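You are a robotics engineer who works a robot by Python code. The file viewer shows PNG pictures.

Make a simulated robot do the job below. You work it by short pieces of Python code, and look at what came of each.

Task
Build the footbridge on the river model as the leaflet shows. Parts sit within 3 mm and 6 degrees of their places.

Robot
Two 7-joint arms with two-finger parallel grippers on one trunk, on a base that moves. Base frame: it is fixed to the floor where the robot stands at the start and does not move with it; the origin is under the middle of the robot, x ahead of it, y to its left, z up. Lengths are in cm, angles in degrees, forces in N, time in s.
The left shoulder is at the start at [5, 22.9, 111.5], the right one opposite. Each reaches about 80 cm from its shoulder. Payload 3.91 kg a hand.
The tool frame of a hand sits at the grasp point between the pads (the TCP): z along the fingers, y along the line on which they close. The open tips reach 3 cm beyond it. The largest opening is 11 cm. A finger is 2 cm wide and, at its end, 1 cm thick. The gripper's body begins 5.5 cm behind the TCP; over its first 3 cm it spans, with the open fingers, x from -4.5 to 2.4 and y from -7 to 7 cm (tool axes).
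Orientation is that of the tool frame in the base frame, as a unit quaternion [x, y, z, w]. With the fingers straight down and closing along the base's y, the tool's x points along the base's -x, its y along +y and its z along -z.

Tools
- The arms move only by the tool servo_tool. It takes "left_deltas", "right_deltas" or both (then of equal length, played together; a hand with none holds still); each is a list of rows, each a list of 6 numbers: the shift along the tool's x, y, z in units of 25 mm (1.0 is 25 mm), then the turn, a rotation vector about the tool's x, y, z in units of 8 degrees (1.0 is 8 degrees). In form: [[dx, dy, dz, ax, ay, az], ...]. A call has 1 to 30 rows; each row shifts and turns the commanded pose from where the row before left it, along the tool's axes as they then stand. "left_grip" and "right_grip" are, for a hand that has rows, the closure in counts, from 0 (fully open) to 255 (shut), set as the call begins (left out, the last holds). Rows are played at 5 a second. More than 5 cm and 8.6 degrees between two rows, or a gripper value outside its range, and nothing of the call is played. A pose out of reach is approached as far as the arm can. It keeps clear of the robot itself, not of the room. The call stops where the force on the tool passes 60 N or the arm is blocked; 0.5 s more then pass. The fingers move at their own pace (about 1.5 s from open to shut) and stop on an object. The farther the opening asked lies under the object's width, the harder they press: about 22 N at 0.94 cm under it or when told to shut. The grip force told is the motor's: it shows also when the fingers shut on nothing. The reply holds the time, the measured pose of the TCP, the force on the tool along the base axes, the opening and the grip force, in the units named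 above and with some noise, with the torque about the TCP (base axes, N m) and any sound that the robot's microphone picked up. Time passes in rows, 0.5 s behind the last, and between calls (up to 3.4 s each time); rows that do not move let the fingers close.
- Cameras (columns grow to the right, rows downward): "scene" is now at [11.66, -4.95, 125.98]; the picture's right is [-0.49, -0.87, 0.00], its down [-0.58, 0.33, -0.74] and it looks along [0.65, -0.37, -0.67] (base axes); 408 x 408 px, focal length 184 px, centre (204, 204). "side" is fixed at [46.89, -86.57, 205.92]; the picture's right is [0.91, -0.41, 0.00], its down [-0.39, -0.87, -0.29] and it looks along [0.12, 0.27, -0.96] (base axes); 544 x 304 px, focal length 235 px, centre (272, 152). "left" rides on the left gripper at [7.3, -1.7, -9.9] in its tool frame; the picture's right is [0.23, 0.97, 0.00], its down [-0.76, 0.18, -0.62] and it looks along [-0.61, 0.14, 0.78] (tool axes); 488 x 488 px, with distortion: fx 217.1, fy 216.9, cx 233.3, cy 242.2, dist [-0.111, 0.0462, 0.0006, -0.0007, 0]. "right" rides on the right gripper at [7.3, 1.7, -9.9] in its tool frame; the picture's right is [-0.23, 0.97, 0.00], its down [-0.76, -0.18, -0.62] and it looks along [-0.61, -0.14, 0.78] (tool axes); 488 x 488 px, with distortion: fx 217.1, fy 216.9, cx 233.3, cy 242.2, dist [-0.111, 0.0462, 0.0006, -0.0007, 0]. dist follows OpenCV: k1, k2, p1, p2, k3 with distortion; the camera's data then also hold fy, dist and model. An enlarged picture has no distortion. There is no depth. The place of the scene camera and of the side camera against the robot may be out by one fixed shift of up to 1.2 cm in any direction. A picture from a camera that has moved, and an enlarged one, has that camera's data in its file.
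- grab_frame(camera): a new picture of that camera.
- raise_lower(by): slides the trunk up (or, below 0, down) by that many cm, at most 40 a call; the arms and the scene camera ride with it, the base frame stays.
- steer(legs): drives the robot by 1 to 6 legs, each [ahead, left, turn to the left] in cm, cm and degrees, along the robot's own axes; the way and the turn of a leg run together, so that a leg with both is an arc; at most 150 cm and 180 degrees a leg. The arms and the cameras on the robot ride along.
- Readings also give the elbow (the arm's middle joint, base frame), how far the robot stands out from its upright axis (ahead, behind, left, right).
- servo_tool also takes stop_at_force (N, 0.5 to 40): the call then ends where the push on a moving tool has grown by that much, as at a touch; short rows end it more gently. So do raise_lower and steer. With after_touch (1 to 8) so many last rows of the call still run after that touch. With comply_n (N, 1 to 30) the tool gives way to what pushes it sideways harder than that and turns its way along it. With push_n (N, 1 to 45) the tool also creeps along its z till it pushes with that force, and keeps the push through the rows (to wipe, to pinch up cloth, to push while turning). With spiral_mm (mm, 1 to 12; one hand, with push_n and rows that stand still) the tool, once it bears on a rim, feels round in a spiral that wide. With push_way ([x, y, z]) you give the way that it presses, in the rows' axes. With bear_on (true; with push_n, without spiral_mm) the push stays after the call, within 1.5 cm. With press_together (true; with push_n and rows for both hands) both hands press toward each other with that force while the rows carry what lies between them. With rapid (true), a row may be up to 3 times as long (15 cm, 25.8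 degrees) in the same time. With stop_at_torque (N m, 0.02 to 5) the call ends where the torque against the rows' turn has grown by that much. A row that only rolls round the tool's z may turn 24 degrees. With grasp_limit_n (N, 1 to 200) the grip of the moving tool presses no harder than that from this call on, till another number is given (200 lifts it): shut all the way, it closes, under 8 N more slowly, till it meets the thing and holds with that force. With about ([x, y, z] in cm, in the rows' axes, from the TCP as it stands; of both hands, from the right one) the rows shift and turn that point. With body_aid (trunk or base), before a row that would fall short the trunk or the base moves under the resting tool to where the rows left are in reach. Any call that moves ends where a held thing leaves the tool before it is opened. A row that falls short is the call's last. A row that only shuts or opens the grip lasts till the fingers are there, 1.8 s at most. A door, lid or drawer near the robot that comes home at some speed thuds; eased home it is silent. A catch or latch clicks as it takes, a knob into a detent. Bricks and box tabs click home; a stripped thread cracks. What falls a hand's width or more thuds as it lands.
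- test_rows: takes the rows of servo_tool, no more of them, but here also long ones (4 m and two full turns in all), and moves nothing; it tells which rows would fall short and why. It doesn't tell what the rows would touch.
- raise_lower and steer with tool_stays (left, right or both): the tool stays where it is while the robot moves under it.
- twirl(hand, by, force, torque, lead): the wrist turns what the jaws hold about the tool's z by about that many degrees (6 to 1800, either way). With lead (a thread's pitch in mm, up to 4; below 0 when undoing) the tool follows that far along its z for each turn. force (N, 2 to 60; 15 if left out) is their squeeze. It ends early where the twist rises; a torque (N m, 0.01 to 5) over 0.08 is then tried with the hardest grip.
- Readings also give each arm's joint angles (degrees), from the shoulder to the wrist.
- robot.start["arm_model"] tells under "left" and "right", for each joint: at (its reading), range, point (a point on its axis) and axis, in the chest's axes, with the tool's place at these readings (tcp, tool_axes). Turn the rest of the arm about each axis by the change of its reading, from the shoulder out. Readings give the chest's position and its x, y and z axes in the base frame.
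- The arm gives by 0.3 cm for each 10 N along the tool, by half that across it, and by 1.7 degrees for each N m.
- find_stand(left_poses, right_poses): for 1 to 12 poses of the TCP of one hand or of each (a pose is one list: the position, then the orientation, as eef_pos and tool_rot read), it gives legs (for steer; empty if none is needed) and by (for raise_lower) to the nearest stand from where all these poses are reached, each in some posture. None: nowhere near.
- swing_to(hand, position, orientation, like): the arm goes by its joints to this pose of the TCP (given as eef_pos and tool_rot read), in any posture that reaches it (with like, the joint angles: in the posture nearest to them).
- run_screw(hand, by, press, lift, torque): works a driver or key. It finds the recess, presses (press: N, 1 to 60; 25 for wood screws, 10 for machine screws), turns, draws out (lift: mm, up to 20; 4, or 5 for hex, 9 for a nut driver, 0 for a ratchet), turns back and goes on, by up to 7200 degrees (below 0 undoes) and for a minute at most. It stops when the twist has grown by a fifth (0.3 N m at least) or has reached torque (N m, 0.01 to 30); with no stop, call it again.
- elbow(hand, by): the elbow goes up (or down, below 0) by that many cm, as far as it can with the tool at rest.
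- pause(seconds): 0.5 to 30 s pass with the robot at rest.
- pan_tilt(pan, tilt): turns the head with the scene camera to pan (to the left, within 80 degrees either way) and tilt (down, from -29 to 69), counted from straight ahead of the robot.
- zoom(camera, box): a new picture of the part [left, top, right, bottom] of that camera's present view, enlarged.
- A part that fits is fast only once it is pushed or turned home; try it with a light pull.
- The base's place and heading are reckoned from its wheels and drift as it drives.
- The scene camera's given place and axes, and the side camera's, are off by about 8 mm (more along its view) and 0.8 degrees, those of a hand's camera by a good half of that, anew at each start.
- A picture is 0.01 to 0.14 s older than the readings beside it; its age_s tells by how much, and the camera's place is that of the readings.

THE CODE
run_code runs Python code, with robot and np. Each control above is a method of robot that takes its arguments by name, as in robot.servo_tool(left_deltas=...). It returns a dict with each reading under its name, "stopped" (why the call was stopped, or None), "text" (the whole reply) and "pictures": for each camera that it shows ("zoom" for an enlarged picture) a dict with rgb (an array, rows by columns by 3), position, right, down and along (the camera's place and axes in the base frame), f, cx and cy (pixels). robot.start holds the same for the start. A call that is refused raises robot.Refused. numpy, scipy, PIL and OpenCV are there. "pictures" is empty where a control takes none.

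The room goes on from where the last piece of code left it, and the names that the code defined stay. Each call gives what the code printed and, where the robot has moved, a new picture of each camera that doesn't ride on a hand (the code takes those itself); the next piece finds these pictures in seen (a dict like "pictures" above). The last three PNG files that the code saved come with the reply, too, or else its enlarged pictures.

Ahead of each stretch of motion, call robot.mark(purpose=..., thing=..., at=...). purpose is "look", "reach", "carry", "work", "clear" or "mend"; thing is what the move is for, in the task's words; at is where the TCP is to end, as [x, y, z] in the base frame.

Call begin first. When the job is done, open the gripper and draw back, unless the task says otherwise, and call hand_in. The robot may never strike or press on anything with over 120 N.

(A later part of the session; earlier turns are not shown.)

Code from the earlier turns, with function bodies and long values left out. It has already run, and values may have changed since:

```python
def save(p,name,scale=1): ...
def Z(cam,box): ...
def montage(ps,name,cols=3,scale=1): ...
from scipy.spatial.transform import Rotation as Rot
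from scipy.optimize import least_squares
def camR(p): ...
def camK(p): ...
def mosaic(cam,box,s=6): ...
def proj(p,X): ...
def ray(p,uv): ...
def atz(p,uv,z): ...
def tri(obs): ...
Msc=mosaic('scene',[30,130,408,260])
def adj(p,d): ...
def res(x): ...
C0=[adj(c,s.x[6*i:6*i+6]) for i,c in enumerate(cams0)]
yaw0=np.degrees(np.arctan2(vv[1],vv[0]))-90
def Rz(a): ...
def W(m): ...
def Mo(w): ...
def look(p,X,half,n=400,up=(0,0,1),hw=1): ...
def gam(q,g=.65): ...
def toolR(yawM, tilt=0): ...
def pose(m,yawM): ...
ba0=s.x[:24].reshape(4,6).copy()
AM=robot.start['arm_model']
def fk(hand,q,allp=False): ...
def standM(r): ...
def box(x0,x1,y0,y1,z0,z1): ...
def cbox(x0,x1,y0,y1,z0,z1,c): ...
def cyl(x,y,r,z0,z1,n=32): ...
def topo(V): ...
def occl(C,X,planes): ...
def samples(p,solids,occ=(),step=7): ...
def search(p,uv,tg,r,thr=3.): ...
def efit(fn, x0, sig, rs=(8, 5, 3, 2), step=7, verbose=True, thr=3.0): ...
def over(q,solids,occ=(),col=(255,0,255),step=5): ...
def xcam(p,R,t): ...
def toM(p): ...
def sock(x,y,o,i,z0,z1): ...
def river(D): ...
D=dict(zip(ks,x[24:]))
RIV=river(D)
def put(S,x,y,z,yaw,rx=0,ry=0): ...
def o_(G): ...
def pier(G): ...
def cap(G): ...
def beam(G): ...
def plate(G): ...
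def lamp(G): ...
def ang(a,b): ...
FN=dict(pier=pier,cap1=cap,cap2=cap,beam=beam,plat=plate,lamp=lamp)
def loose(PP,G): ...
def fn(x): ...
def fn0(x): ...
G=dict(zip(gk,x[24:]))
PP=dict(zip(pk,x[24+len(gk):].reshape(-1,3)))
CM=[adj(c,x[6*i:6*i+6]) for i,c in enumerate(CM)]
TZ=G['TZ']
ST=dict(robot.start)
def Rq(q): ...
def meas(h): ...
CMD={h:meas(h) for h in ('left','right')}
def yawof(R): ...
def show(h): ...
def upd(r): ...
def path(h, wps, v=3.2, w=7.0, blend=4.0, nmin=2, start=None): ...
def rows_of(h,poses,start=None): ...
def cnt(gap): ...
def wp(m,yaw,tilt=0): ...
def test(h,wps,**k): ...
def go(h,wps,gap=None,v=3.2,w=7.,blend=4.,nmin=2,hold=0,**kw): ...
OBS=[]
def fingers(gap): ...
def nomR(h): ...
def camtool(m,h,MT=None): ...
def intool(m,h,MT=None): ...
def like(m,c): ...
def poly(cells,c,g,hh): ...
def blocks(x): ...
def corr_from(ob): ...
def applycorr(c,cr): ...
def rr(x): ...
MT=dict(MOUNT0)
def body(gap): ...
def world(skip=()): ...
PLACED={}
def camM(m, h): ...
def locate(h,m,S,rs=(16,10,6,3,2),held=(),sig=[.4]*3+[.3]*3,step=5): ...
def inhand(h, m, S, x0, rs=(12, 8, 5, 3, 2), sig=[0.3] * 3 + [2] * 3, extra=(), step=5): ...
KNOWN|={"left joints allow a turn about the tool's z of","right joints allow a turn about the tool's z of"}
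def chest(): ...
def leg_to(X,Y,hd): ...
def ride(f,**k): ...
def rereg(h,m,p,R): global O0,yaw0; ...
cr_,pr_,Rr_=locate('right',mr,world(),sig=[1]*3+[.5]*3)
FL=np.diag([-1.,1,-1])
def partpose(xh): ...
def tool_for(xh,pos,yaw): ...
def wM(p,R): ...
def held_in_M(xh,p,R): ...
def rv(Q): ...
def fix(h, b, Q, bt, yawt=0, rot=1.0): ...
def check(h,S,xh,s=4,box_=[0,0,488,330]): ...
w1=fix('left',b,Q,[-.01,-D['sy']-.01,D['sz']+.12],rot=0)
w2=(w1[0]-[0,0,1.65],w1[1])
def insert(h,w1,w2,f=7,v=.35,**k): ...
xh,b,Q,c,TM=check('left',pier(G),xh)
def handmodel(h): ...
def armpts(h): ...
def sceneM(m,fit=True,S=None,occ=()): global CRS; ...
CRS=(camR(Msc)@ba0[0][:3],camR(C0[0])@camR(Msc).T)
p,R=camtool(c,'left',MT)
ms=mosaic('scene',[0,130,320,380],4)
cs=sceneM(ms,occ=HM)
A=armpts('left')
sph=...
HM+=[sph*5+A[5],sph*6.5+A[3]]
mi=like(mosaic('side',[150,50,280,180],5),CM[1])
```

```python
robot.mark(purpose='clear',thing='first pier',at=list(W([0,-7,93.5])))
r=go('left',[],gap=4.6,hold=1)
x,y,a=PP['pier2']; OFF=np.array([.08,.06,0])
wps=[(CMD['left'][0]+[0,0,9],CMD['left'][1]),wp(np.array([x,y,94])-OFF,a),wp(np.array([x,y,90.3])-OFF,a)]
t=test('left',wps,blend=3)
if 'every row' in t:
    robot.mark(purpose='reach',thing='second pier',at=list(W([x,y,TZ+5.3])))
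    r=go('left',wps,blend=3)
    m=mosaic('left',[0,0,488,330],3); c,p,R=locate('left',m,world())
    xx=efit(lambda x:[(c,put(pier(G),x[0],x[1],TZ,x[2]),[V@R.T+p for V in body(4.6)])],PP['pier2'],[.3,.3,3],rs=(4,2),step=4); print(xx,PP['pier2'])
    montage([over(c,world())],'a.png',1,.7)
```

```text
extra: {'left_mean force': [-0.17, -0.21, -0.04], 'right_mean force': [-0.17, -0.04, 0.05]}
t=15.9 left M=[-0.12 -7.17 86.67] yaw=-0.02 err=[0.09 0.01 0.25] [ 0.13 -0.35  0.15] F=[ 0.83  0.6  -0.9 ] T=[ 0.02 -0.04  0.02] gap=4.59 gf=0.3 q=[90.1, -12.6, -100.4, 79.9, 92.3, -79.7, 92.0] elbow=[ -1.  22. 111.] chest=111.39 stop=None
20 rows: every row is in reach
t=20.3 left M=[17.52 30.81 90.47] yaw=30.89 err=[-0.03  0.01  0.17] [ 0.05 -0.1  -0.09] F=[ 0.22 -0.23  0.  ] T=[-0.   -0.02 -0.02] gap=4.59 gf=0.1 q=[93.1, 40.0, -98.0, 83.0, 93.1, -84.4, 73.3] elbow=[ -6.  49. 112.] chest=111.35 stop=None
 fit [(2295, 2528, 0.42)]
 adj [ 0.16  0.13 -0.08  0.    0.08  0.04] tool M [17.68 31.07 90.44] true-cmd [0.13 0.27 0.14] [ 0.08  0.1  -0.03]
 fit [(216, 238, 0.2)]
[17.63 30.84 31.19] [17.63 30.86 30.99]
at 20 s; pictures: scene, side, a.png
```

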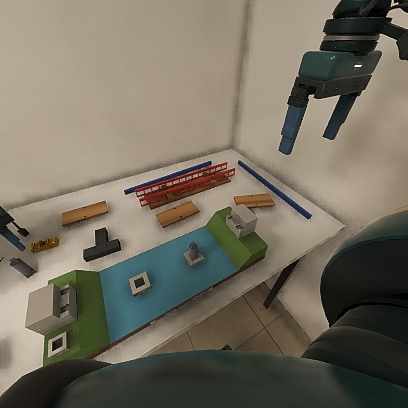

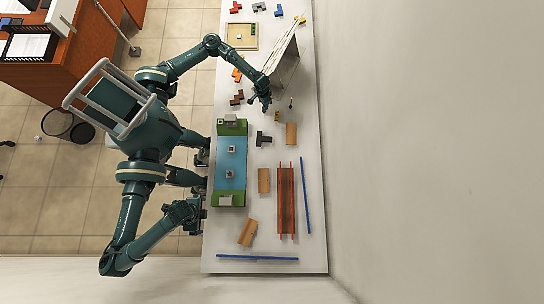

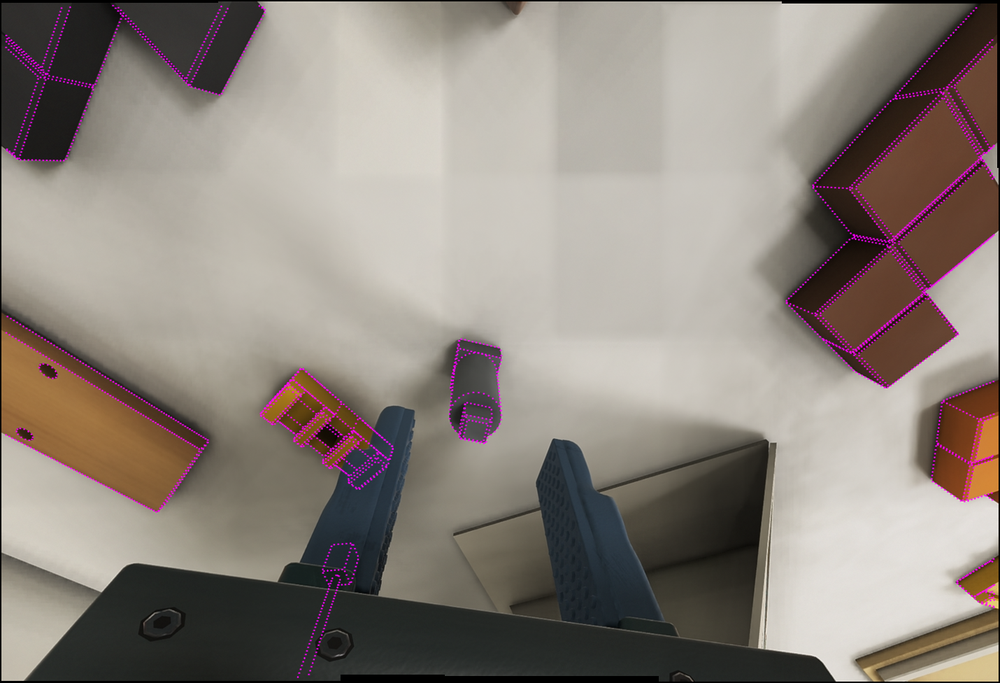

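```python
def totool(h,p,R,pt,Rt,rot=1.):
    dR=Rot.from_rotvec(Rot.from_matrix(Rt@R.T).as_rotvec()*rot).as_matrix()
    return wM(Mo(CMD[h][0])+np.array(pt)-p,dR@Rz(yaw0).T@CMD[h][1])
def up(w,dz): return (w[0]+np.array([0,0,dz]),w[1])
w=totool('left',p,R,[xx[0],xx[1],TZ+5.3],Rz(xx[2])@FL)
r=go('left',[up(w,3),w],v=1.8,blend=1)
r=go('left',[],gap=0,hold=1,grasp_limit_n=20)
m=mosaic('left',[180,160,290,290],5)
xh,T=inhand('left',m,pier(G),[0,0,-5.3,0,0,0]); print(xh)
assert 1.7<ST['left_finger_gap']<2.1 and abs(xh[0])<.4
del PP['pier2']
pt,Rt=tool_for(xh,[0,D['sy'],D['sz']+.5],0); w=wM(pt-[.1,.13,0],Rt)
wps=[wp([17,30,95],31),up(w,6.5),w]
t=test('left',wps,blend=3)
if 'every row' in t:
    robot.mark(purpose='carry',thing='second pier',at=list(W([0,7,86.7])))
    r=go('left',wps,blend=3,v=2.8)
    xh,b,Q,c,TM=check('left',pier(G),xh)
    save(over(gam(look(c,b,2.5,500)),RIV+TM),'a.png')
```

```text
t=21.8 left M=[17.7  30.65 85.19] yaw=31.35 err=[0.2  0.08 0.21] [ 0.13 -0.    0.13] F=[0.36 0.17 0.4 ] T=[ 0.   -0.03  0.  ] gap=4.59 gf=0.0 q=[88.6, 38.8, -100.9, 81.6, 90.6, -78.2, 73.9] elbow=[ -5.  49. 110.] chest=111.41 stop=None
  extra: {'left_mean force': [0.09, -0.14, -0.12], 'right_mean force': [-0.06, 0.09, 0.04]}
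t=22.8 left M=[17.7  30.65 85.19] yaw=31.35 err=[0.2  0.08 0.21] [ 0.13 -0.    0.13] F=[-0.06 -0.36  0.2 ] T=[ 0.01 -0.    0.01] gap=1.89 gf=21.6 q=[88.6, 38.8, -100.9, 81.6, 90.6, -78.2, 73.9] elbow=[ -5.  49. 110.] chest=111.41 stop=None
 fit [(348, 392, 0.28)]
[-0.01  0.01 -5.34 -0.2   0.01 -0.11]
17 rows: every row is in reach
t=26.9 left M=[ 0.01  6.8  88.75] yaw=0.46 err=[ 0.09 -0.08  0.24] [ 0.18 -0.31  0.25] F=[ 0.05  0.13 -0.1 ] T=[-0.01  0.02  0.01] gap=1.89 gf=22.0 q=[92.7, 13.7, -99.4, 107.8, 89.6, -80.9, 94.3] elbow=[ -0.  37. 112.] chest=111.37 stop=None
 fit [(263, 291, 0.27)]
 fit [(2366, 2627, 0.31)]
 adj [-0.1   0.17  0.    0.05  0.07  0.07] tool M [ 0.    7.05 88.55] true-cmd [0.08 0.16 0.04] [ 0.08 -0.25  0.38]
 in hand [ 0.    0.01 -5.34 -0.01 -0.01 -0.23] part at [ 0.02  7.06 83.22] [ 0.05 -0.38  0.57]
at 27 s; pictures: scene, side, a.png
```

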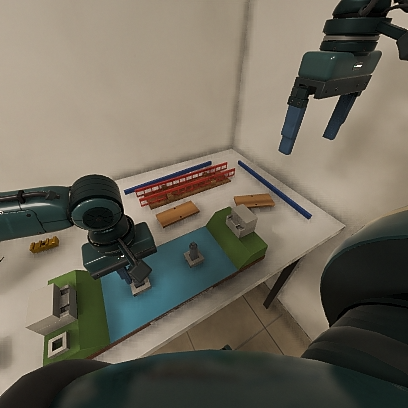

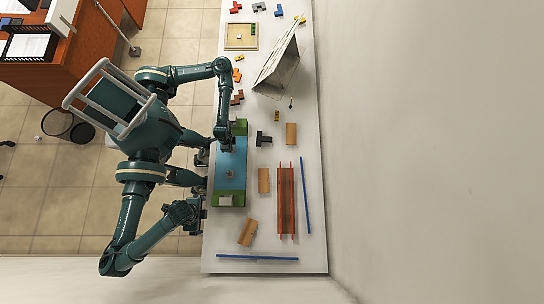

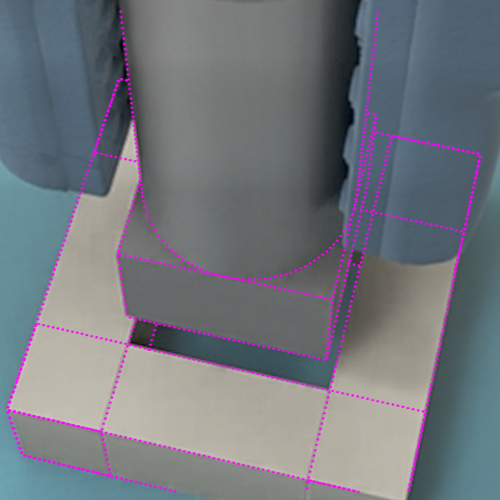

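```python
w1=fix('left',b,Q,[-.02,D['sy']-.02,D['sz']+.3],rot=.7); w2=up(w1,-1.78)
r=insert('left',w1,w2)
xh,b,Q,c,TM=check('left',pier(G),xh)
save(over(gam(look(c,b+[0,0,1],2.5,500)),RIV+TM),'a.png')
```

```text
t=28.9 left M=[-0.03  6.9  86.84] yaw=-0.02 err=[0.06 0.07 0.36] [ 0.36 -0.19  0.18] F=[0.07 1.79 5.2 ] T=[0.03 0.01 0.01] gap=1.89 gf=21.9 q=[90.7, 13.1, -100.9, 106.7, 87.8, -79.8, 93.5] elbow=[ -0.  36. 111.] chest=111.38 stop=None
 fit [(246, 291, 0.19)]
 fit [(1733, 1921, 0.26)]
 adj [-0.07  0.11 -0.08 -0.01  0.    0.07] tool M [ 0.04  6.98 86.75] true-cmd [0.13 0.15 0.27] [ 0.31 -0.15  0.29]
 in hand [-0.02  0.02 -5.35 -0.24  0.06  0.09] part at [-0.    7.02 81.4 ] [ 0.31  0.31 -0.14]
at 29 s; pictures: scene, side, a.png
```

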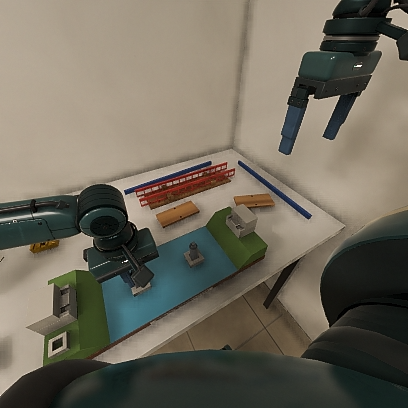

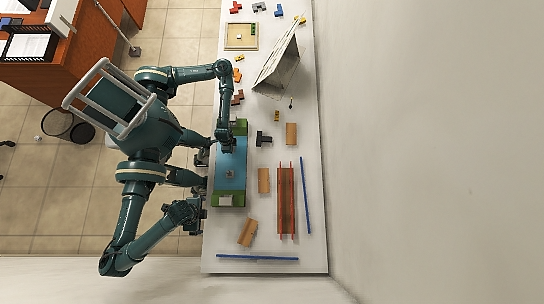

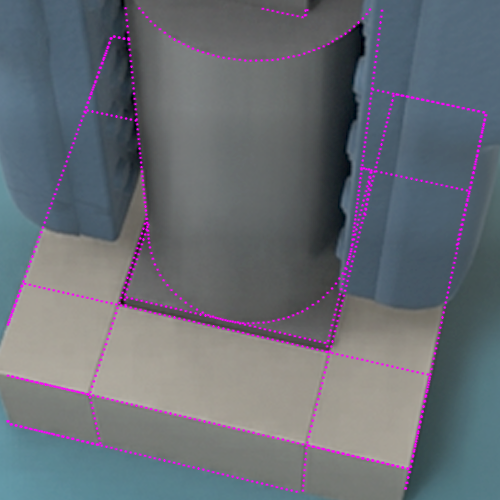

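```python
KNOWN|={'left_mean force','right_mean force'}
PLACED['pierL']=put(pier(G),0,D['sy'],D['zw'],0)
robot.mark(purpose='clear',thing='second pier',at=list(W([0,7,93.5])))
r=go('left',[],gap=4.6,hold=1)
x,y,a=PP['cap2']; OFF=np.array([.12,.2,.1])
wps=[up(CMD['left'],9),wp(np.array([x-2,y-2,94])-OFF,a-8),wp(np.array([x,y,TZ+6.2])-OFF,a)]
t=test('left',wps,blend=3)
def refit(h,c,p,R,name,rs=(5,3,2)):
    f=FN[name[:4]]; oc=[V@R.T+p for V in body(ST[h+'_finger_gap'])]
    xx=efit(lambda x:[(c,put(f(G),x[0],x[1],TZ,x[2]),oc)],PP[name],[.3,.3,3],rs=rs,step=4); print(name,xx,PP[name]); return xx
if 'every row' in t:
    robot.mark(purpose='reach',thing='first pier cap',at=list(W([x,y,TZ+3.3])))
    r=go('left',wps,blend=3)
    m=mosaic('left',[0,0,488,330],3); c,p,R=locate('left',m,world()); xx=refit('left',c,p,R,'cap2')
    montage([over(c,world())],'a.png',1,.7)
```

```text
t=30.1 left M=[-0.02  6.9  86.85] yaw=-0.02 err=[0.08 0.07 0.37] [ 0.36 -0.19  0.18] F=[-0.61  0.38 -1.4 ] T=[ 0.01 -0.   -0.02] gap=4.59 gf=0.0 q=[90.7, 13.1, -100.8, 106.7, 87.8, -79.9, 93.5] elbow=[ -0.  36. 111.] chest=111.37 stop=None
19 rows: every row is in reach
t=34.4 left M=[25.13 27.61 86.11] yaw=84.47 err=[0.08 0.12 0.19] [-0.07 -0.09  0.02] F=[-0.01 -0.22  0.3 ] T=[-0.    0.01 -0.02] gap=4.59 gf=0.1 q=[88.2, 22.2, -100.0, 53.7, 94.9, -80.3, 115.5] elbow=[ -1.  41. 110.] chest=111.26 stop=None
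 fit [(1626, 1766, 0.45)]
 adj [ 0.01  0.22 -0.06  0.04  0.    0.09] tool M [25.22 27.72 86.06] true-cmd [0.17 0.23 0.13] [-0.01 -0.19  0.21]
 fit [(848, 974, 0.36)]
cap2 [25.18 27.68 84.9 ] [25.18 27.69 84.45]
at 34 s; pictures: scene, side, a.png
```

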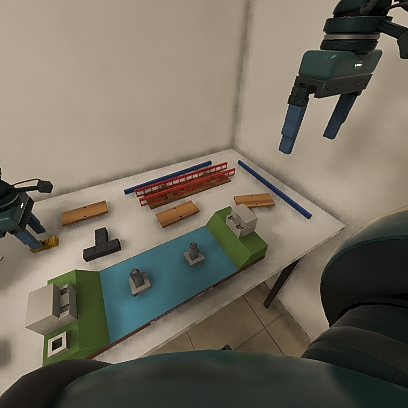

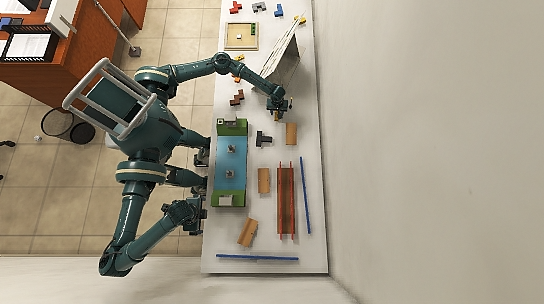

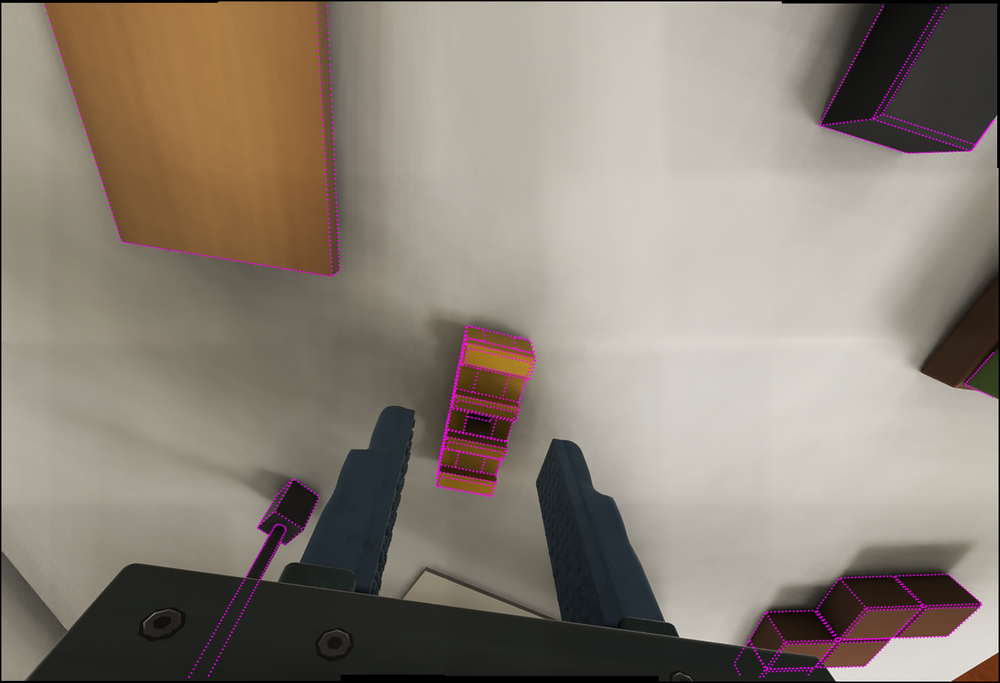

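```python
def views(sbox=[0,190,290,380],rbox=[230,60,488,260],S=None,occ=()):
    S=S or world(); ms=mosaic('scene',sbox,6); cs=sceneM(ms,S=S,occ=occ)
    mr=mosaic('right',rbox,5); c=like(mr,cr_); pr,Rr=camtool(c,'right',MT); oc=[V@Rr.T+pr for V in body(11)]+list(occ)
    xx=efit(lambda x:[(adj(c,x),S,oc)],np.zeros(6),.5,rs=(10,6,3,2),step=6); return cs,adj(c,xx)
cs,crr=views()
PIER={}
for n,s_ in (('pierR',-1),('pierL',1)):
    q=efit(lambda x:[(cc,put(pier(G),*x),RIV) for cc in (cs,crr)],[0,s_*D['sy'],D['zw'],0,0,0],[.2]*3+[2]*3,rs=(4,2,2),step=3); PLACED[n]=put(pier(G),*q); PIER[n]=(PLACED[n][2][-4:].mean(0),q[3]); print(n,q,PIER[n])
w=totool('left',p,R,[xx[0],xx[1],TZ+3.3],Rz(xx[2])@FL)
r=go('left',[w],v=1.2)
r=go('left',[],gap=0,hold=1,grasp_limit_n=20)
m=mosaic('left',[170,140,300,290],5)
xh,T=inhand('left',m,cap(G),[0,0,-3.3,0,0,0]); print(xh)
assert 2.1<ST['left_finger_gap']<2.5 and abs(xh[0])<.4
del PP['cap2']
tp,ty=PIER['pierR']
pt,Rt=tool_for(xh,tp+[0,0,.4],0); w=wM(pt-[.12,.1,0],Rt)
wps=[wp([23,26,93],80),up(w,3.5),w]
t=test('left',wps,blend=2.5)
if 'every row' in t:
    robot.mark(purpose='carry',thing='first pier cap',at=list(W([0,-7,90.3])))
    r=go('left',wps,blend=2.5,v=3)
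    xh,b,Q,c,TM=check('left',cap(G),xh)
    p,R=camtool(c,'left',MT); HM=[V@R.T+p for V in handmodel('left')+body(2.3)]
    cs,crr=views(occ=HM)
    montage([over(gam(look(cc,b,4,500)),world()+TM) for cc in (c,cs,crr)],'a.png',3)
```

```text
fit [(4244, 4705, 0.28)]
 scene adj [-0.    0.02 -0.01 -0.02 -0.   -0.  ]
 fit [(2271, 2472, 0.28)]
 fit [(193, 201, 0.14), (267, 276, 0.16)]
pierR [ 0.01 -7.06 81.41  0.15 -0.01 -0.02] (array([ 0.01, -7.06, 88.09]), np.float64(0.15414959864592723))
 fit [(226, 235, 0.13), (344, 353, 0.12)]
pierL [ 0.    7.   81.42  0.15  0.08 -0.04] (array([-0.  ,  6.99, 88.1 ]), np.float64(0.14860426870169344))
t=35.6 left M=[25.16 27.57 83.25] yaw=84.47 err=[0.14 0.12 0.26] [-0.07 -0.29 -0.23] F=[0.3  0.79 0.4 ] T=[ 0.01 -0.    0.  ] gap=4.59 gf=0.1 q=[85.1, 21.3, -100.0, 51.8, 93.6, -77.9, 114.7] elbow=[ -1.  41. 108.] chest=111.26 stop=None
t=36.4 left M=[25.15 27.56 83.26] yaw=84.73 err=[0.14 0.11 0.27] [-0.05 -0.45  0.03] F=[-0.41 -0.3   0.4 ] T=[-0.03  0.03 -0.02] gap=2.37 gf=22.0 q=[85.1, 21.3, -99.9, 51.8, 93.6, -77.9, 115.0] elbow=[ -1.  41. 108.] chest=111.26 stop=None
 fit [(1069, 1296, 0.37)]
[-0.05  0.   -3.37 -0.14 -0.13  0.05]
20 rows: every row is in reach
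t=41.1 left M=[-0.03 -7.22 91.95] yaw=-0.02 err=[ 0.04 -0.06  0.09] [-0.05 -0.28 -0.16] F=[-0.1  -0.26 -0.3 ] T=[0.   0.02 0.01] gap=2.37 gf=21.9 q=[94.0, -12.0, -94.6, 81.1, 94.4, -85.4, 92.5] elbow=[ -1.  23. 113.] chest=111.39 stop=None
 fit [(864, 981, 0.42)]
 fit [(2926, 3120, 0.41)]
 adj [ 0.    0.14 -0.06  0.05  0.08  0.13] tool M [-0.   -7.05 91.88] true-cmd [0.06 0.12 0.01] [ 0.08 -0.23  0.06]
 in hand [-0.05  0.   -3.38 -0.1  -0.19 -0.07] part at [-0.03 -7.03 88.5 ] [ 0.02 -0.36  0.1 ]
 fit [(3390, 3729, 0.24)]
 scene adj [ 0.02 -0.01  0.01  0.01  0.02  0.  ]
 fit [(1115, 1240, 0.23)]
at 41 s; pictures: scene, side, a.png
```

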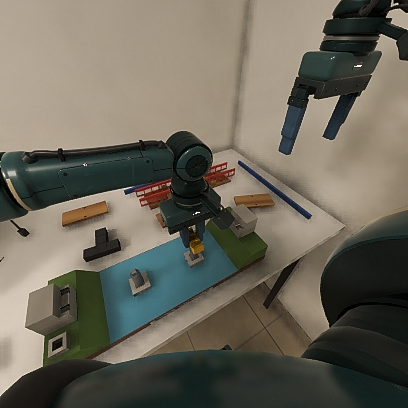

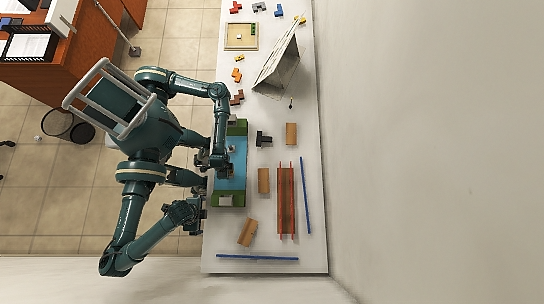

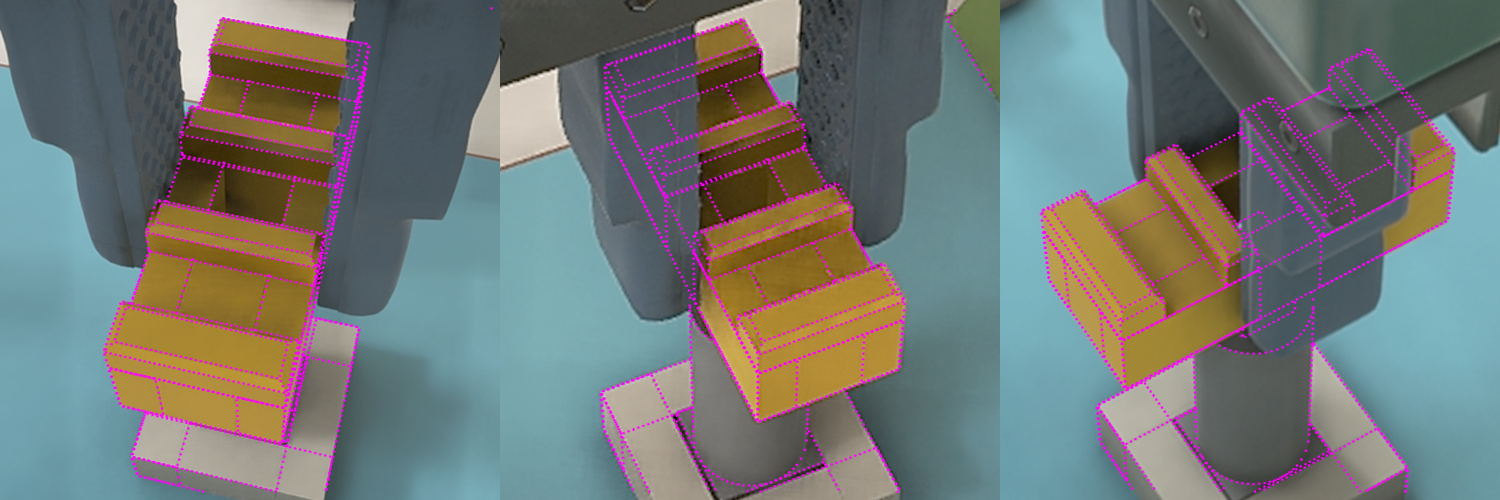

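```python
w1=fix('left',b,Q,[0,tp[1],88.3],rot=.7); w2=up(w1,-1.52)
r=insert('left',w1,w2)
xh,b,Q,c,TM=check('left',cap(G),xh)
p,R=camtool(c,'left',MT); HM=[V@R.T+p for V in handmodel('left')+body(2.3)]
cs,crr=views(occ=HM)
montage([over(gam(look(cc,b,4,450)),world()+TM,HM) for cc in (cs,crr)],'a.png',2)
```

```text
t=42.8 left M=[ 0.11 -7.19 90.28] yaw=-0.02 err=[ 0.13 -0.    0.14] [-0.04 -0.54 -0.09] F=[-0.35 -0.93  3.4 ] T=[ 0.01  0.08 -0.03] gap=2.37 gf=21.7 q=[94.0, -12.3, -96.8, 80.7, 94.8, -83.2, 92.3] elbow=[ -1.  22. 113.] chest=111.15 stop=None
 fit [(880, 980, 0.45)]
 fit [(2570, 2811, 0.43)]
 adj [-0.04  0.04 -0.19  0.07  0.12  0.09] tool M [ 0.06 -7.09 90.37] true-cmd [0.08 0.1  0.23] [ 0.07 -0.47  0.04]
 in hand [-0.05  0.   -3.38 -0.15 -0.18 -0.02] part at [ 0.03 -7.08 87.  ] [-0.   -0.29 -0.04]
 fit [(3438, 3739, 0.26)]
 scene adj [-0.01  0.   -0.01 -0.   -0.    0.  ]
 fit [(1171, 1326, 0.23)]
at 43 s; pictures: scene, side, a.png
```

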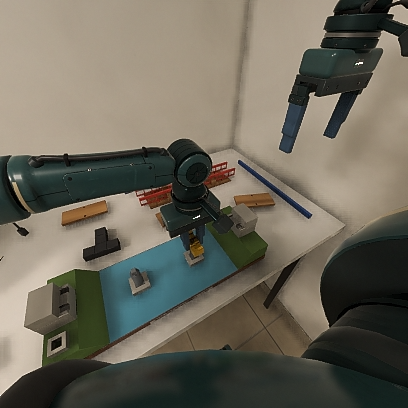

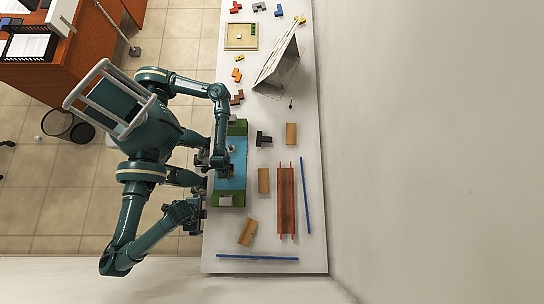

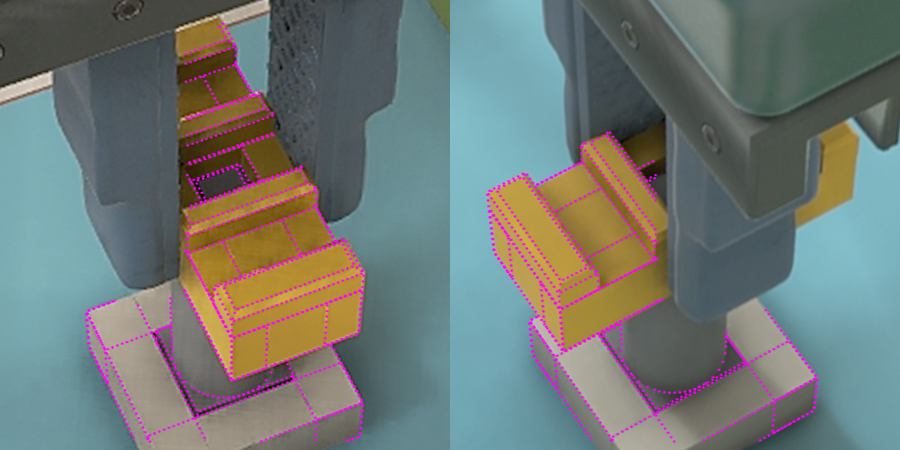

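```python
PLACED['capR']=put(cap(G),.03,-7.08,86.98,0)
robot.mark(purpose='clear',thing='first pier cap',at=list(W([0,-7,96])))
r=go('left',[],gap=4.6,hold=1)
x,y,a=PP['cap1']; OFF=np.array([.1,.2,.1])
wps=[up(CMD['left'],7.2),wp([0,28,97],12),wp(np.array([x,y,91])-OFF,a),wp(np.array([x,y,TZ+6.2])-OFF,a)]
t=test('left',wps,blend=3,v=3.4)
if 'every row' in t:
    robot.mark(purpose='reach',thing='second pier cap',at=list(W([x,y,TZ+3.3])))
    r=go('left',wps,blend=3,v=3.4)
    m=mosaic('left',[0,0,488,330],3); c,p,R=locate('left',m,world()); xx=refit('left',c,p,R,'cap1')
    montage([over(c,world())],'a.png',1,.7)
```

```text
t=44.0 left M=[ 0.11 -7.19 90.29] yaw=-0.02 err=[ 0.13 -0.    0.15] [-0.04 -0.54 -0.09] F=[ 0.02 -0.76  0.3 ] T=[-0.   -0.01  0.04] gap=4.64 gf=0.1 q=[94.0, -12.3, -96.8, 80.8, 94.8, -83.3, 92.3] elbow=[ -1.  22. 113.] chest=111.15 stop=None
28 rows: every row is in reach
t=50.1 left M=[ 1.73 67.64 86.19] yaw=23.90 err=[0.02 0.09 0.27] [ 0.24 -0.52 -0.17] F=[ 0.38 -0.6   0.5 ] T=[-0.01 -0.02 -0.01] gap=4.64 gf=0.0 q=[82.7, 87.3, -93.0, 80.6, 91.2, -79.3, 17.0] elbow=[-28.  62. 110.] chest=111.11 stop=None
 fit [(1373, 1726, 0.35)]
 adj [0.09 0.07 0.07 0.32 0.69 0.07] tool M [ 1.79 67.79 86.23] true-cmd [0.08 0.24 0.31] [0.57 0.16 0.04]
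 fit [(874, 968, 0.38)]
cap1 [ 1.81 67.74 23.99] [ 1.81 67.75 24.06]
at 50 s; pictures: scene, side, a.png
```

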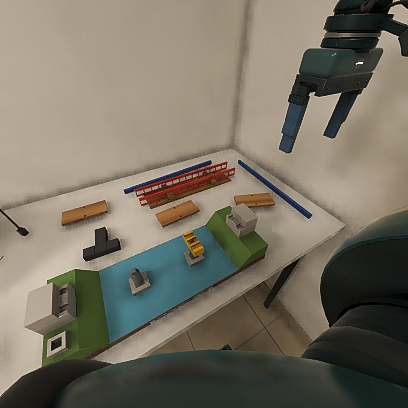

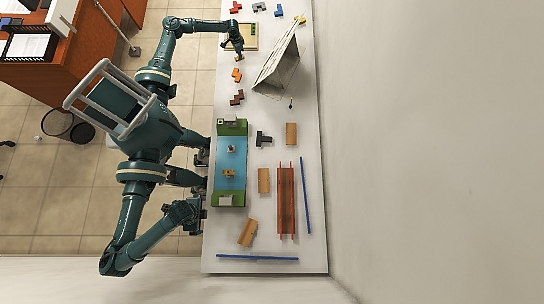

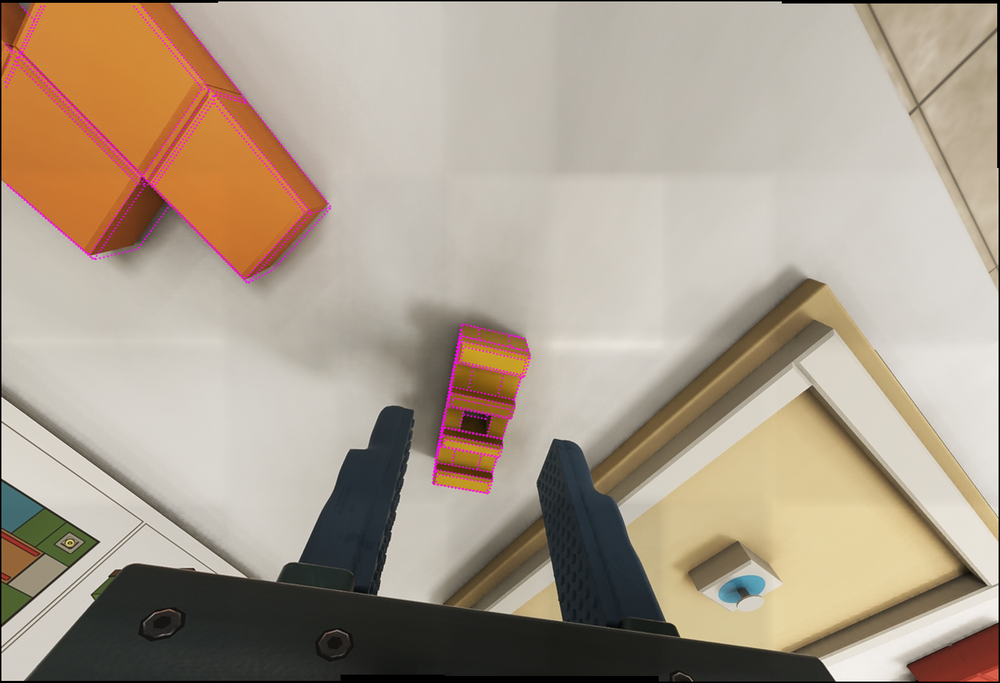

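```python
w=totool('left',p,R,[xx[0]-.05,xx[1],TZ+3.3],Rz(xx[2])@FL,rot=0)
r=go('left',[w],v=1.2)
r=go('left',[],gap=0,hold=1,grasp_limit_n=20)
m=mosaic('left',[170,140,300,290],5)
xh,T=inhand('left',m,cap(G),[0,0,-3.3,0,0,0]); print(xh)
assert 2.1<ST['left_finger_gap']<2.5 and abs(xh[0])<.4
del PP['cap1']
tp,ty=PIER['pierL']
pt,Rt=tool_for(xh,tp+[0,0,.4],0); w=wM(pt-[.1,.15,0.05],Rt)
wps=[up(CMD['left'],6),wp([0,32,98.5],8),wp([0,14,98.5],0),up(w,3),w]
t=test('left',wps,blend=3)
if 'every row' in t:
    robot.mark(purpose='carry',thing='second pier cap',at=list(W([0,7,90.3])))
    r=go('left',wps,blend=3)
    xh,b,Q,c,TM=check('left',cap(G),xh)
    p,R=camtool(c,'left',MT); HM=[V@R.T+p for V in handmodel('left')+body(2.3)]
    cs,crr=views(occ=HM)
    montage([over(gam(look(cc,b,4,450)),world()+TM,HM[4:]) for cc in (c,cs,crr)],'a.png',3)
```

```text
t=51.5 left M=[ 1.8  67.55 83.  ] yaw=23.90 err=[0.12 0.05 0.19] [ 0.24 -0.52 -0.17] F=[-0.05 -0.13 -0.1 ] T=[-0.02  0.05 -0.02] gap=4.64 gf=0.1 q=[79.0, 86.0, -94.8, 79.2, 92.1, -73.9, 16.8] elbow=[-27.  62. 110.] chest=111.11 stop=None
t=52.2 left M=[ 1.79 67.55 82.99] yaw=23.90 err=[0.11 0.04 0.18] [ 0.24 -0.52 -0.17] F=[-0.46  1.   -0.2 ] T=[ 0.01  0.04 -0.02] gap=2.35 gf=21.8 q=[79.0, 86.0, -94.8, 79.3, 92.1, -73.8, 16.8] elbow=[-27.  62. 110.] chest=111.11 stop=None
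 fit [(1155, 1303, 0.49)]
[-0.05 -0.   -3.13 -0.05 -0.27  0.5 ]
25 rows: every row is in reach
t=57.7 left M=[ 0.02  6.85 91.7 ] yaw=-0.01 err=[0.1  0.02 0.12] [ 0.23 -0.21 -0.07] F=[ 0.09  0.04 -0.2 ] T=[ 0.   -0.05  0.03] gap=2.35 gf=21.5 q=[90.4, 14.0, -91.0, 108.0, 89.4, -89.7, 93.8] elbow=[  0.  37. 111.] chest=111.14 stop=None
 fit [(885, 978, 0.41)]
 fit [(4070, 4474, 0.41)]
 adj [-0.07  0.16  0.01  0.09  0.05  0.  ] tool M [ 0.09  7.01 91.61] true-cmd [0.17 0.18 0.03] [ 0.39 -0.19  0.01]
 in hand [-0.04 -0.   -3.13 -0.22 -0.48  0.45] part at [ 0.09  7.04 88.48] [ 0.19 -0.25 -0.15]
 fit [(3349, 3630, 0.28)]
 scene adj [-0.01 -0.01 -0.01  0.01 -0.02 -0.  ]
 fit [(2494, 2768, 0.32)]
at 58 s; pictures: scene, side, a.png
```

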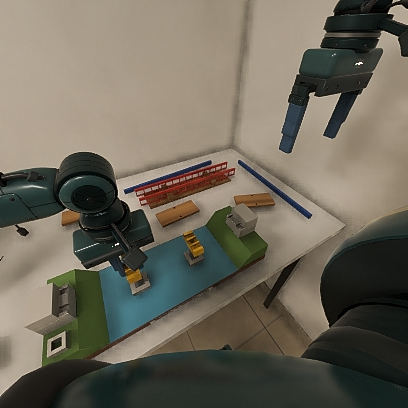

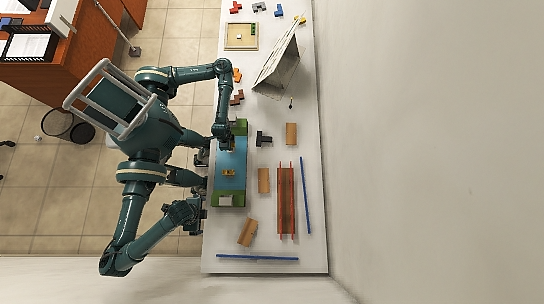

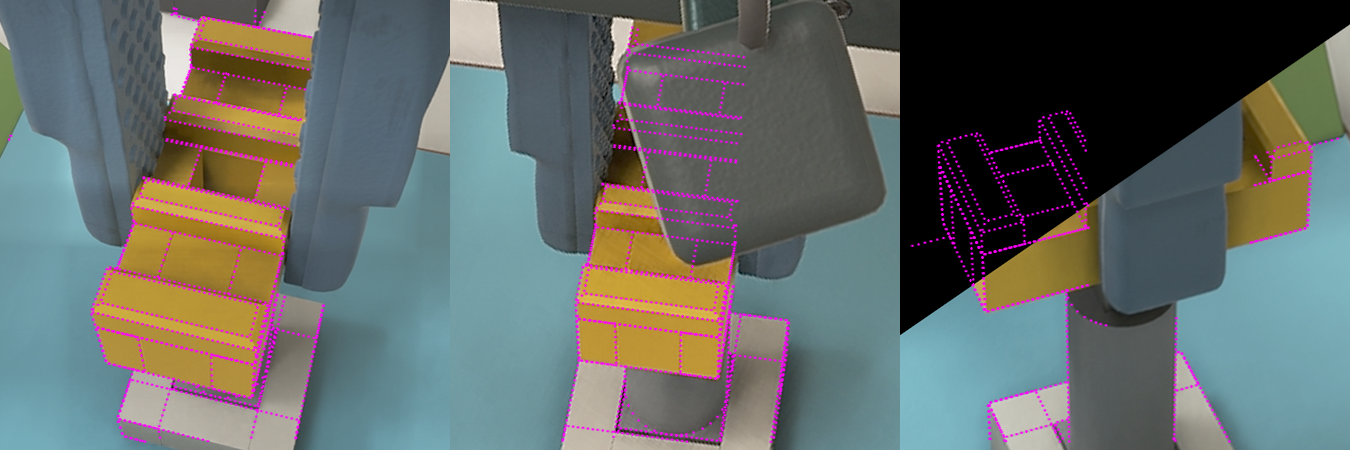

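```python
w1=fix('left',b,Q,[-.03,tp[1],88.3],rot=.7); w2=up(w1,-1.52)
r=insert('left',w1,w2)
xh,b,Q,c,TM=check('left',cap(G),xh)
G.update(rl=19.5,rw=.3,rt=4.6,rt0=3.5,rb0=.8,rb1=1.2,rbw=.3,rp=13.35,rpr=.3,rq=.17,rqy=19.3)
def rail(G):
    g=o_(G); return [box(-g.rw,g.rw,-g.rl,g.rl,g.rt0,g.rt),box(-g.rbw,g.rbw,-g.rl,g.rl,g.rb0,g.rb1)]+[cyl(0,s_*g.rp,g.rpr,0,g.rb0,16) for s_ in (-1,0,1)]+[box(-g.rq,g.rq,y-g.rq,y+g.rq,g.rb1,g.rt0) for y in np.linspace(-g.rqy,g.rqy,15)]
q0=look(C0[0],(np.array([28,-19,82])@Rz(-23.713272741026273).T+[39.55,-47.8,0]),7,500,hw=3.2)
def atx(p,uv,X): d=ray(p,uv); return p['position']+d*(X-p['position'][0])/d[0]
for uv in [(205,374),(210,410),(213,470),(215,485),(434,445),(855,311),(1221,196),(1390,29)]:
    u=proj(C0[0],q0['position']+ray(q0,uv)*50)[0]; print(uv,atx(CM[0],u,26.4))
print([(i,o['h'],o['cam']['position']) for i,o in enumerate(OBS)][:9])
```

```text
t=59.4 left M=[-0.1   6.82 90.12] yaw=-0.02 err=[0.08 0.03 0.24] [-0.02 -0.23 -0.18] F=[-0.26  0.1   6.3 ] T=[0.06 0.06 0.03] gap=2.35 gf=22.2 q=[88.7, 14.1, -92.1, 108.1, 87.5, -88.2, 93.9] elbow=[ -0.  37. 110.] chest=111.16 stop=None
 fit [(878, 974, 0.39)]
 fit [(3380, 3729, 0.38)]
 adj [ 0.06  0.15  0.08 -0.09  0.08 -0.09] tool M [-0.05  6.94 90.13] true-cmd [0.13 0.15 0.25] [ 0.05 -0.18 -0.09]
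 in hand [-0.04 -0.   -3.13 -0.22 -0.56  0.43] part at [-0.07  6.95 86.99] [-0.36 -0.08 -0.15]
(205, 374) [26.4  -0.35 84.56]
(210, 410) [26.4  -0.4  83.53]
(213, 470) [26.4  -0.35 81.84]
(215, 485) [26.4  -0.36 81.4 ]
(434, 445) [26.4  -6.52 80.58]
(855, 311) [ 26.4  -19.85  80.61]
(1221, 196) [ 26.4  -33.19  80.59]
(1390, 29) [ 26.4  -39.59  84.5 ]
[(0, 'left', array([-22.1 ,  37.57, 126.26])), (1, 'right', array([-20.08,   4.31, 123.4 ])), (2, 'left', array([-11.56,  31.13, 100.74])), (3, 'left', array([-11.94,  30.67,  94.59])), (4, 'left', array([-17.66,  30.88, 110.01])), (5, 'left', array([ -0.15,  -4.27, 110.05])), (6, 'right', array([-12.95, -27.71, 123.42])), (7, 'left', array([-7.52, -8.81, 98.18])), (8, 'left', array([-7.41, -8.75, 97.68]))]
at 59 s; pictures: scene, side, 557_zoom.png, 558_zoom.png, 559_zoom.png
```

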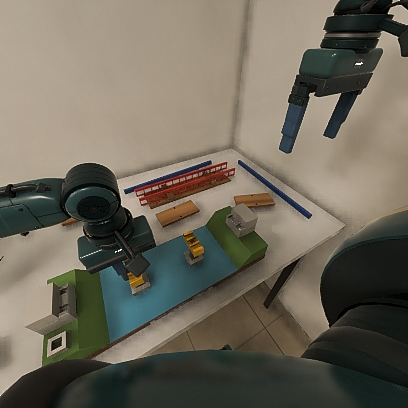

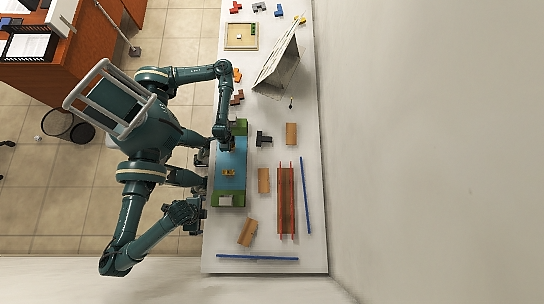

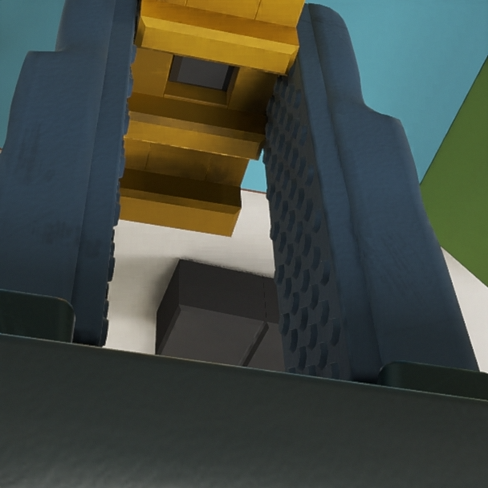

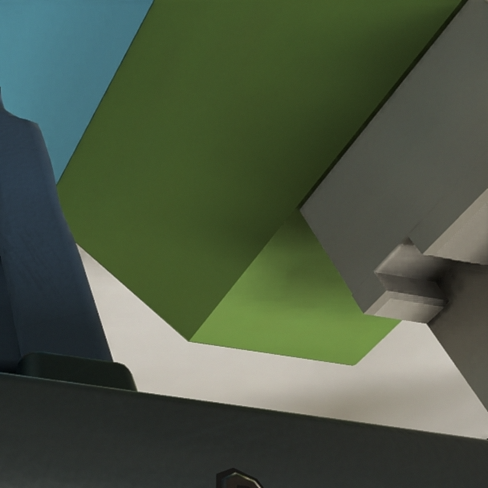

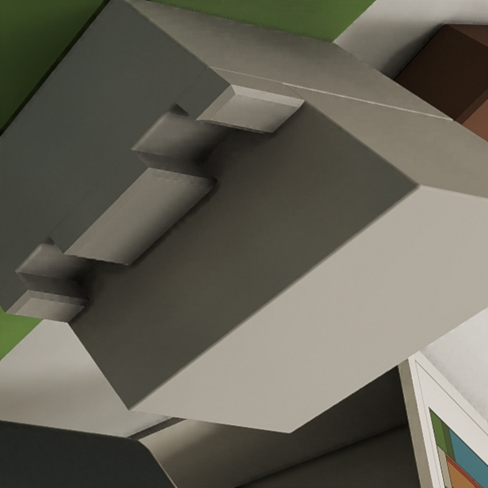

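```python
PLACED['capL']=put(cap(G),-.07,6.95,86.98,0)
robot.mark(purpose='clear',thing='second pier cap',at=list(W([-5,37,102])))
r=go('left',[],gap=4.6,hold=1)
wps=[up(CMD['left'],8.5),wp([-5,37,102],0)]
t=test('left',wps,blend=3)
if 'every row' in t: r=go('left',wps,blend=3)
def ik(h,pM,RM,q0,base=None,ez=0):
    if base is None: c_,A=chest(); c_=Mo(c_); A=Rz(yaw0).T@A
    else: c_=np.array([base[0],base[1],base[3] if len(base)>3 else 111.2]); A=Rz(base[2])
    pt=A.T@(np.array(pM)-c_); Rt=A.T@RM; lo,hi=np.array(AM[h]['range']).T
    def f(q):
        p,R,P_=fk(h,q,True); return np.r_[p-pt,rv(R@Rt.T)*.5,.02*(P_[3,2]-P_[5,2]/2-2-ez)]
    s_=least_squares(f,np.clip(q0,lo+.1,hi-.1),bounds=(lo,hi)); P_=fk(h,s_.x,True)[2]@A.T+c_
    return s_.x,np.abs(s_.fun[:6]).max(),P_
def TR(yaw,tilt=0): return Rz(yaw0).T@toolR(yaw,tilt)
q0=[90,50,95,60,-90,85,-30]
for n,pM,yw,base in [('b2hi',[13,-44,100],-182,None),('b2',[15.2,-47.9,83.1],-182,None),('near',[-1.7,0,91.6],-90,None),('b1',[39.6,-17,83.1],-86,(-37,1.7,42)),('far',[1.7,0,91.6],-90,(-37,1.7,42)),('A',[33.2,16.5,83.3],-91,(-37,1.7,42)),('L',[0,13.4,93],-90,(-37,1.7,42))]:
    q,e,P_=ik('right',pM,TR(yw),q0,base); print(n,q.round(0),round(e,2),P_[3].round(0))
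qh,e,P_=ik('right',[13,-44,100],TR(-182),q0); qc=np.array(ST['right_joint angles']); c_,A=chest()
for f in np.linspace(0,1,9):
    p,R,P_=fk('right',qc+f*(qh-qc),True); print(round(f,2),Mo(A@p+c_).round(0),(Rz(yaw0).T@A@R[:,2]).round(2),Mo(A@P_[3]+c_).round(0),Mo(A@(p+R@[9,2,-10])+c_).round(0))
test('right',[wp([13,-44,100],-170),wp([15.2,-47.9,83.1],-182)])
```

```text
t=60.6 left M=[-0.1   6.81 90.13] yaw=-0.02 err=[0.09 0.02 0.25] [ 0.09 -0.21 -0.18] F=[0.49 1.1  0.2 ] T=[-0.01 -0.02  0.01] gap=4.66 gf=0.1 q=[88.7, 14.1, -92.1, 108.2, 87.6, -88.3, 93.9] elbow=[ -0.  37. 110.] chest=111.14 stop=None
15 rows: every row is in reach
t=63.9 left M=[ -5.   37.1 102.1] yaw=-0.02 err=[-0.   0.1  0.1] [ 0.12 -0.56 -0.02] F=[ 0.07  0.58 -0.7 ] T=[-0.02  0.05  0.02] gap=4.66 gf=0.0 q=[95.4, 75.9, -72.4, 132.7, 106.5, -105.5, 58.9] elbow=[-22.  61. 112.] chest=111.08 stop=None
b2hi [101.   1.  91.  67.  79.  93. -66.] 0.0 [ -0. -17. 117.]
b2 [ 86.  12. 105.  49.  84.  77. -59.] 0.0 [ -1. -23. 109.]
near [ 136.  -23.  147.  125. -109.  -62.   18.] 16.01 [ -9.  -4. 131.]
b1 [  86.   27.  108.   41.   80.   77. -120.] 0.0 [ 12.  -6. 109.]
far [ 144.  -23.  147.  142.   72.   41. -133.] 2.38 [-12.   9. 134.]
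A [ 87.  -4. 108.  36.  77.  77. -78.] 0.0 [  5.   9. 109.]
L [ 139.  -23.  147.  122.   64.   58. -114.] 10.24 [-10.  10. 132.]
0.0 [ -5. -29. 113.] [ 0. -0. -1.] [-29. -44. 121.] [-14. -27. 123.]
0.12 [ -8. -26. 121.] [ 0.19  0.51 -0.84] [-30. -46. 114.] [-19. -29. 129.]
0.25 [-15. -27. 128.] [ 0.18  0.88 -0.44] [-28. -46. 108.] [-26. -35. 132.]
0.38 [-25. -33. 131.] [-0.1   0.99 -0.04] [-23. -44. 103.] [-33. -44. 129.]
0.5 [-34. -41. 127.] [-0.53  0.84  0.11] [-17. -41. 101.] [-35. -54. 121.]
0.62 [-35. -50. 116.] [-0.85  0.52 -0.07] [-10. -36. 101.] [-29. -61. 110.]
0.75 [-25. -56. 104.] [-0.86  0.18 -0.48] [ -4. -31. 105.] [-14. -63. 102.]
0.88 [ -7. -54.  97.] [-0.52 -0.02 -0.85] [ -1. -24. 110.] [  5. -58. 101.]
1.0 [ 13. -44. 100.] [ 0.  0. -1.] [ -0. -17. 117.] [ 22. -46. 110.]
33 rows: right hand would fall short: row 29, 30 (row 29: joint 1 at its end (1 is at the shoulder); short by 1.4 cm and 1.0 degrees; another posture of the arm reaches the last pose; with body_aid the robot looks for a place from which the rows are in reach)
at 64 s; pictures: scene, side
```

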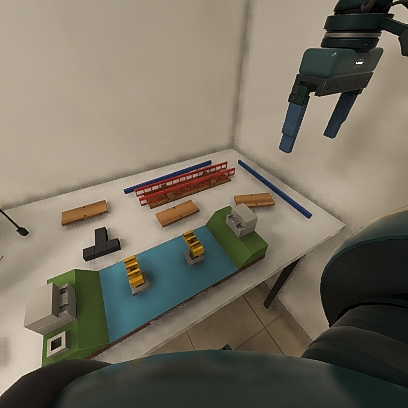

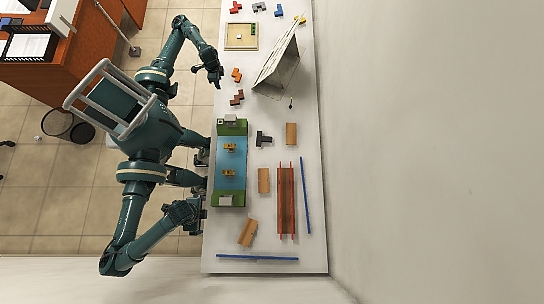

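```python
q0=[90,50,-95,60,-90,85,-30]
for n,pM,yw,base in [('b2hi',[13,-44,100],-182,None),('b2',[15.2,-47.9,83.1],-182,None),('near',[-1.7,0,91.6],-90,None),('b1',[39.6,-17,83.1],-86,(-37,1.7,42)),('far',[1.7,0,91.6],-90,(-37,1.7,42)),('A',[33.2,16.5,83.3],-91,(-37,1.7,42)),('L',[0,13.4,93],-90,(-37,1.7,42)),('R',[0,-13.4,93],-90,None)]:
    q,e,P_=ik('right',pM,TR(yw),q0,base); print(n,q.round(0),round(e,2),P_[3].round(0))
for tgt,yw in (([13,-43,98],-178),):
    qh,e,P_=ik('right',tgt,TR(yw),q0,ez=-2); qc=np.array(ST['right_joint angles']); c_,A=chest(); print(qh)
    for f in np.linspace(0,1,9):
        p,R,P_=fk('right',qc+f*(qh-qc),True); H_=Mo((np.vstack(handmodel('right')+body(11))@R.T+p)@A.T+c_); print(round(f,2),Mo(A@p+c_).round(0),(Rz(yaw0).T@A@R[:,2]).round(2),Mo(A@P_[3]+c_).round(0),H_.min(0).round(0))
```

```text
b2hi [ 118.   65. -117.   67.  -79.   93.    2.] 0.0 [-17. -42. 117.]
b2 [ 83.  60. -98.  49. -84.  77.  -9.] 0.0 [-13. -40. 109.]
near [ 94.  33. -95. 124. -89.  86.   0.] 0.0 [ -3. -30. 113.]
b1 [ 81.  66. -97.  41. -80.  77. -78.] 0.0 [ 11. -23. 109.]
far [ 108.   79. -111.  143.  -90.   86.   15.] 0.0 [  8. -29. 113.]
A [  86.   30. -106.   36.  -77.   77.  -42.] 0.0 [ 12.  -4. 109.]
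L [ 97.  49. -96. 126. -87.  87.  29.] 0.0 [ 13. -14. 114.]
R [ 99.  60. -98. 128. -86.  87. -22.] 0.0 [-13. -40. 113.]
[103.84  67.23 -98.84  70.12 -86.33  95.53   0.86]
0.0 [ -5. -29. 113.] [ 0. -0. -1.] [-29. -44. 121.] [-15. -36. 110.]
0.12 [ -4. -33. 111.] [ 0.03  0.11 -0.99] [-30. -45. 118.] [-13. -42. 107.]
0.25 [ -2. -36. 109.] [ 0.06  0.2  -0.98] [-30. -46. 115.] [-10. -45. 104.]
0.38 [  0. -38. 105.] [ 0.07  0.27 -0.96] [-29. -46. 112.] [ -8. -49. 101.]
0.5 [  3. -39. 102.] [ 0.06  0.31 -0.95] [-27. -46. 111.] [ -6. -50.  99.]
0.62 [  5. -39.  99.] [ 0.04  0.31 -0.95] [-25. -45. 110.] [ -3. -50.  95.]
0.75 [  8. -40.  97.] [ 0.02  0.26 -0.97] [-22. -45. 110.] [  1. -49.  93.]
0.88 [ 11. -41.  97.] [ 0.    0.15 -0.99] [-19. -44. 111.] [  4. -50.  93.]
1.0 [ 13. -43.  98.] [ 0.  0. -1.] [-17. -43. 114.] [  6. -51.  95.]
at 64 s; pictures: none, as the robot has not moved
```

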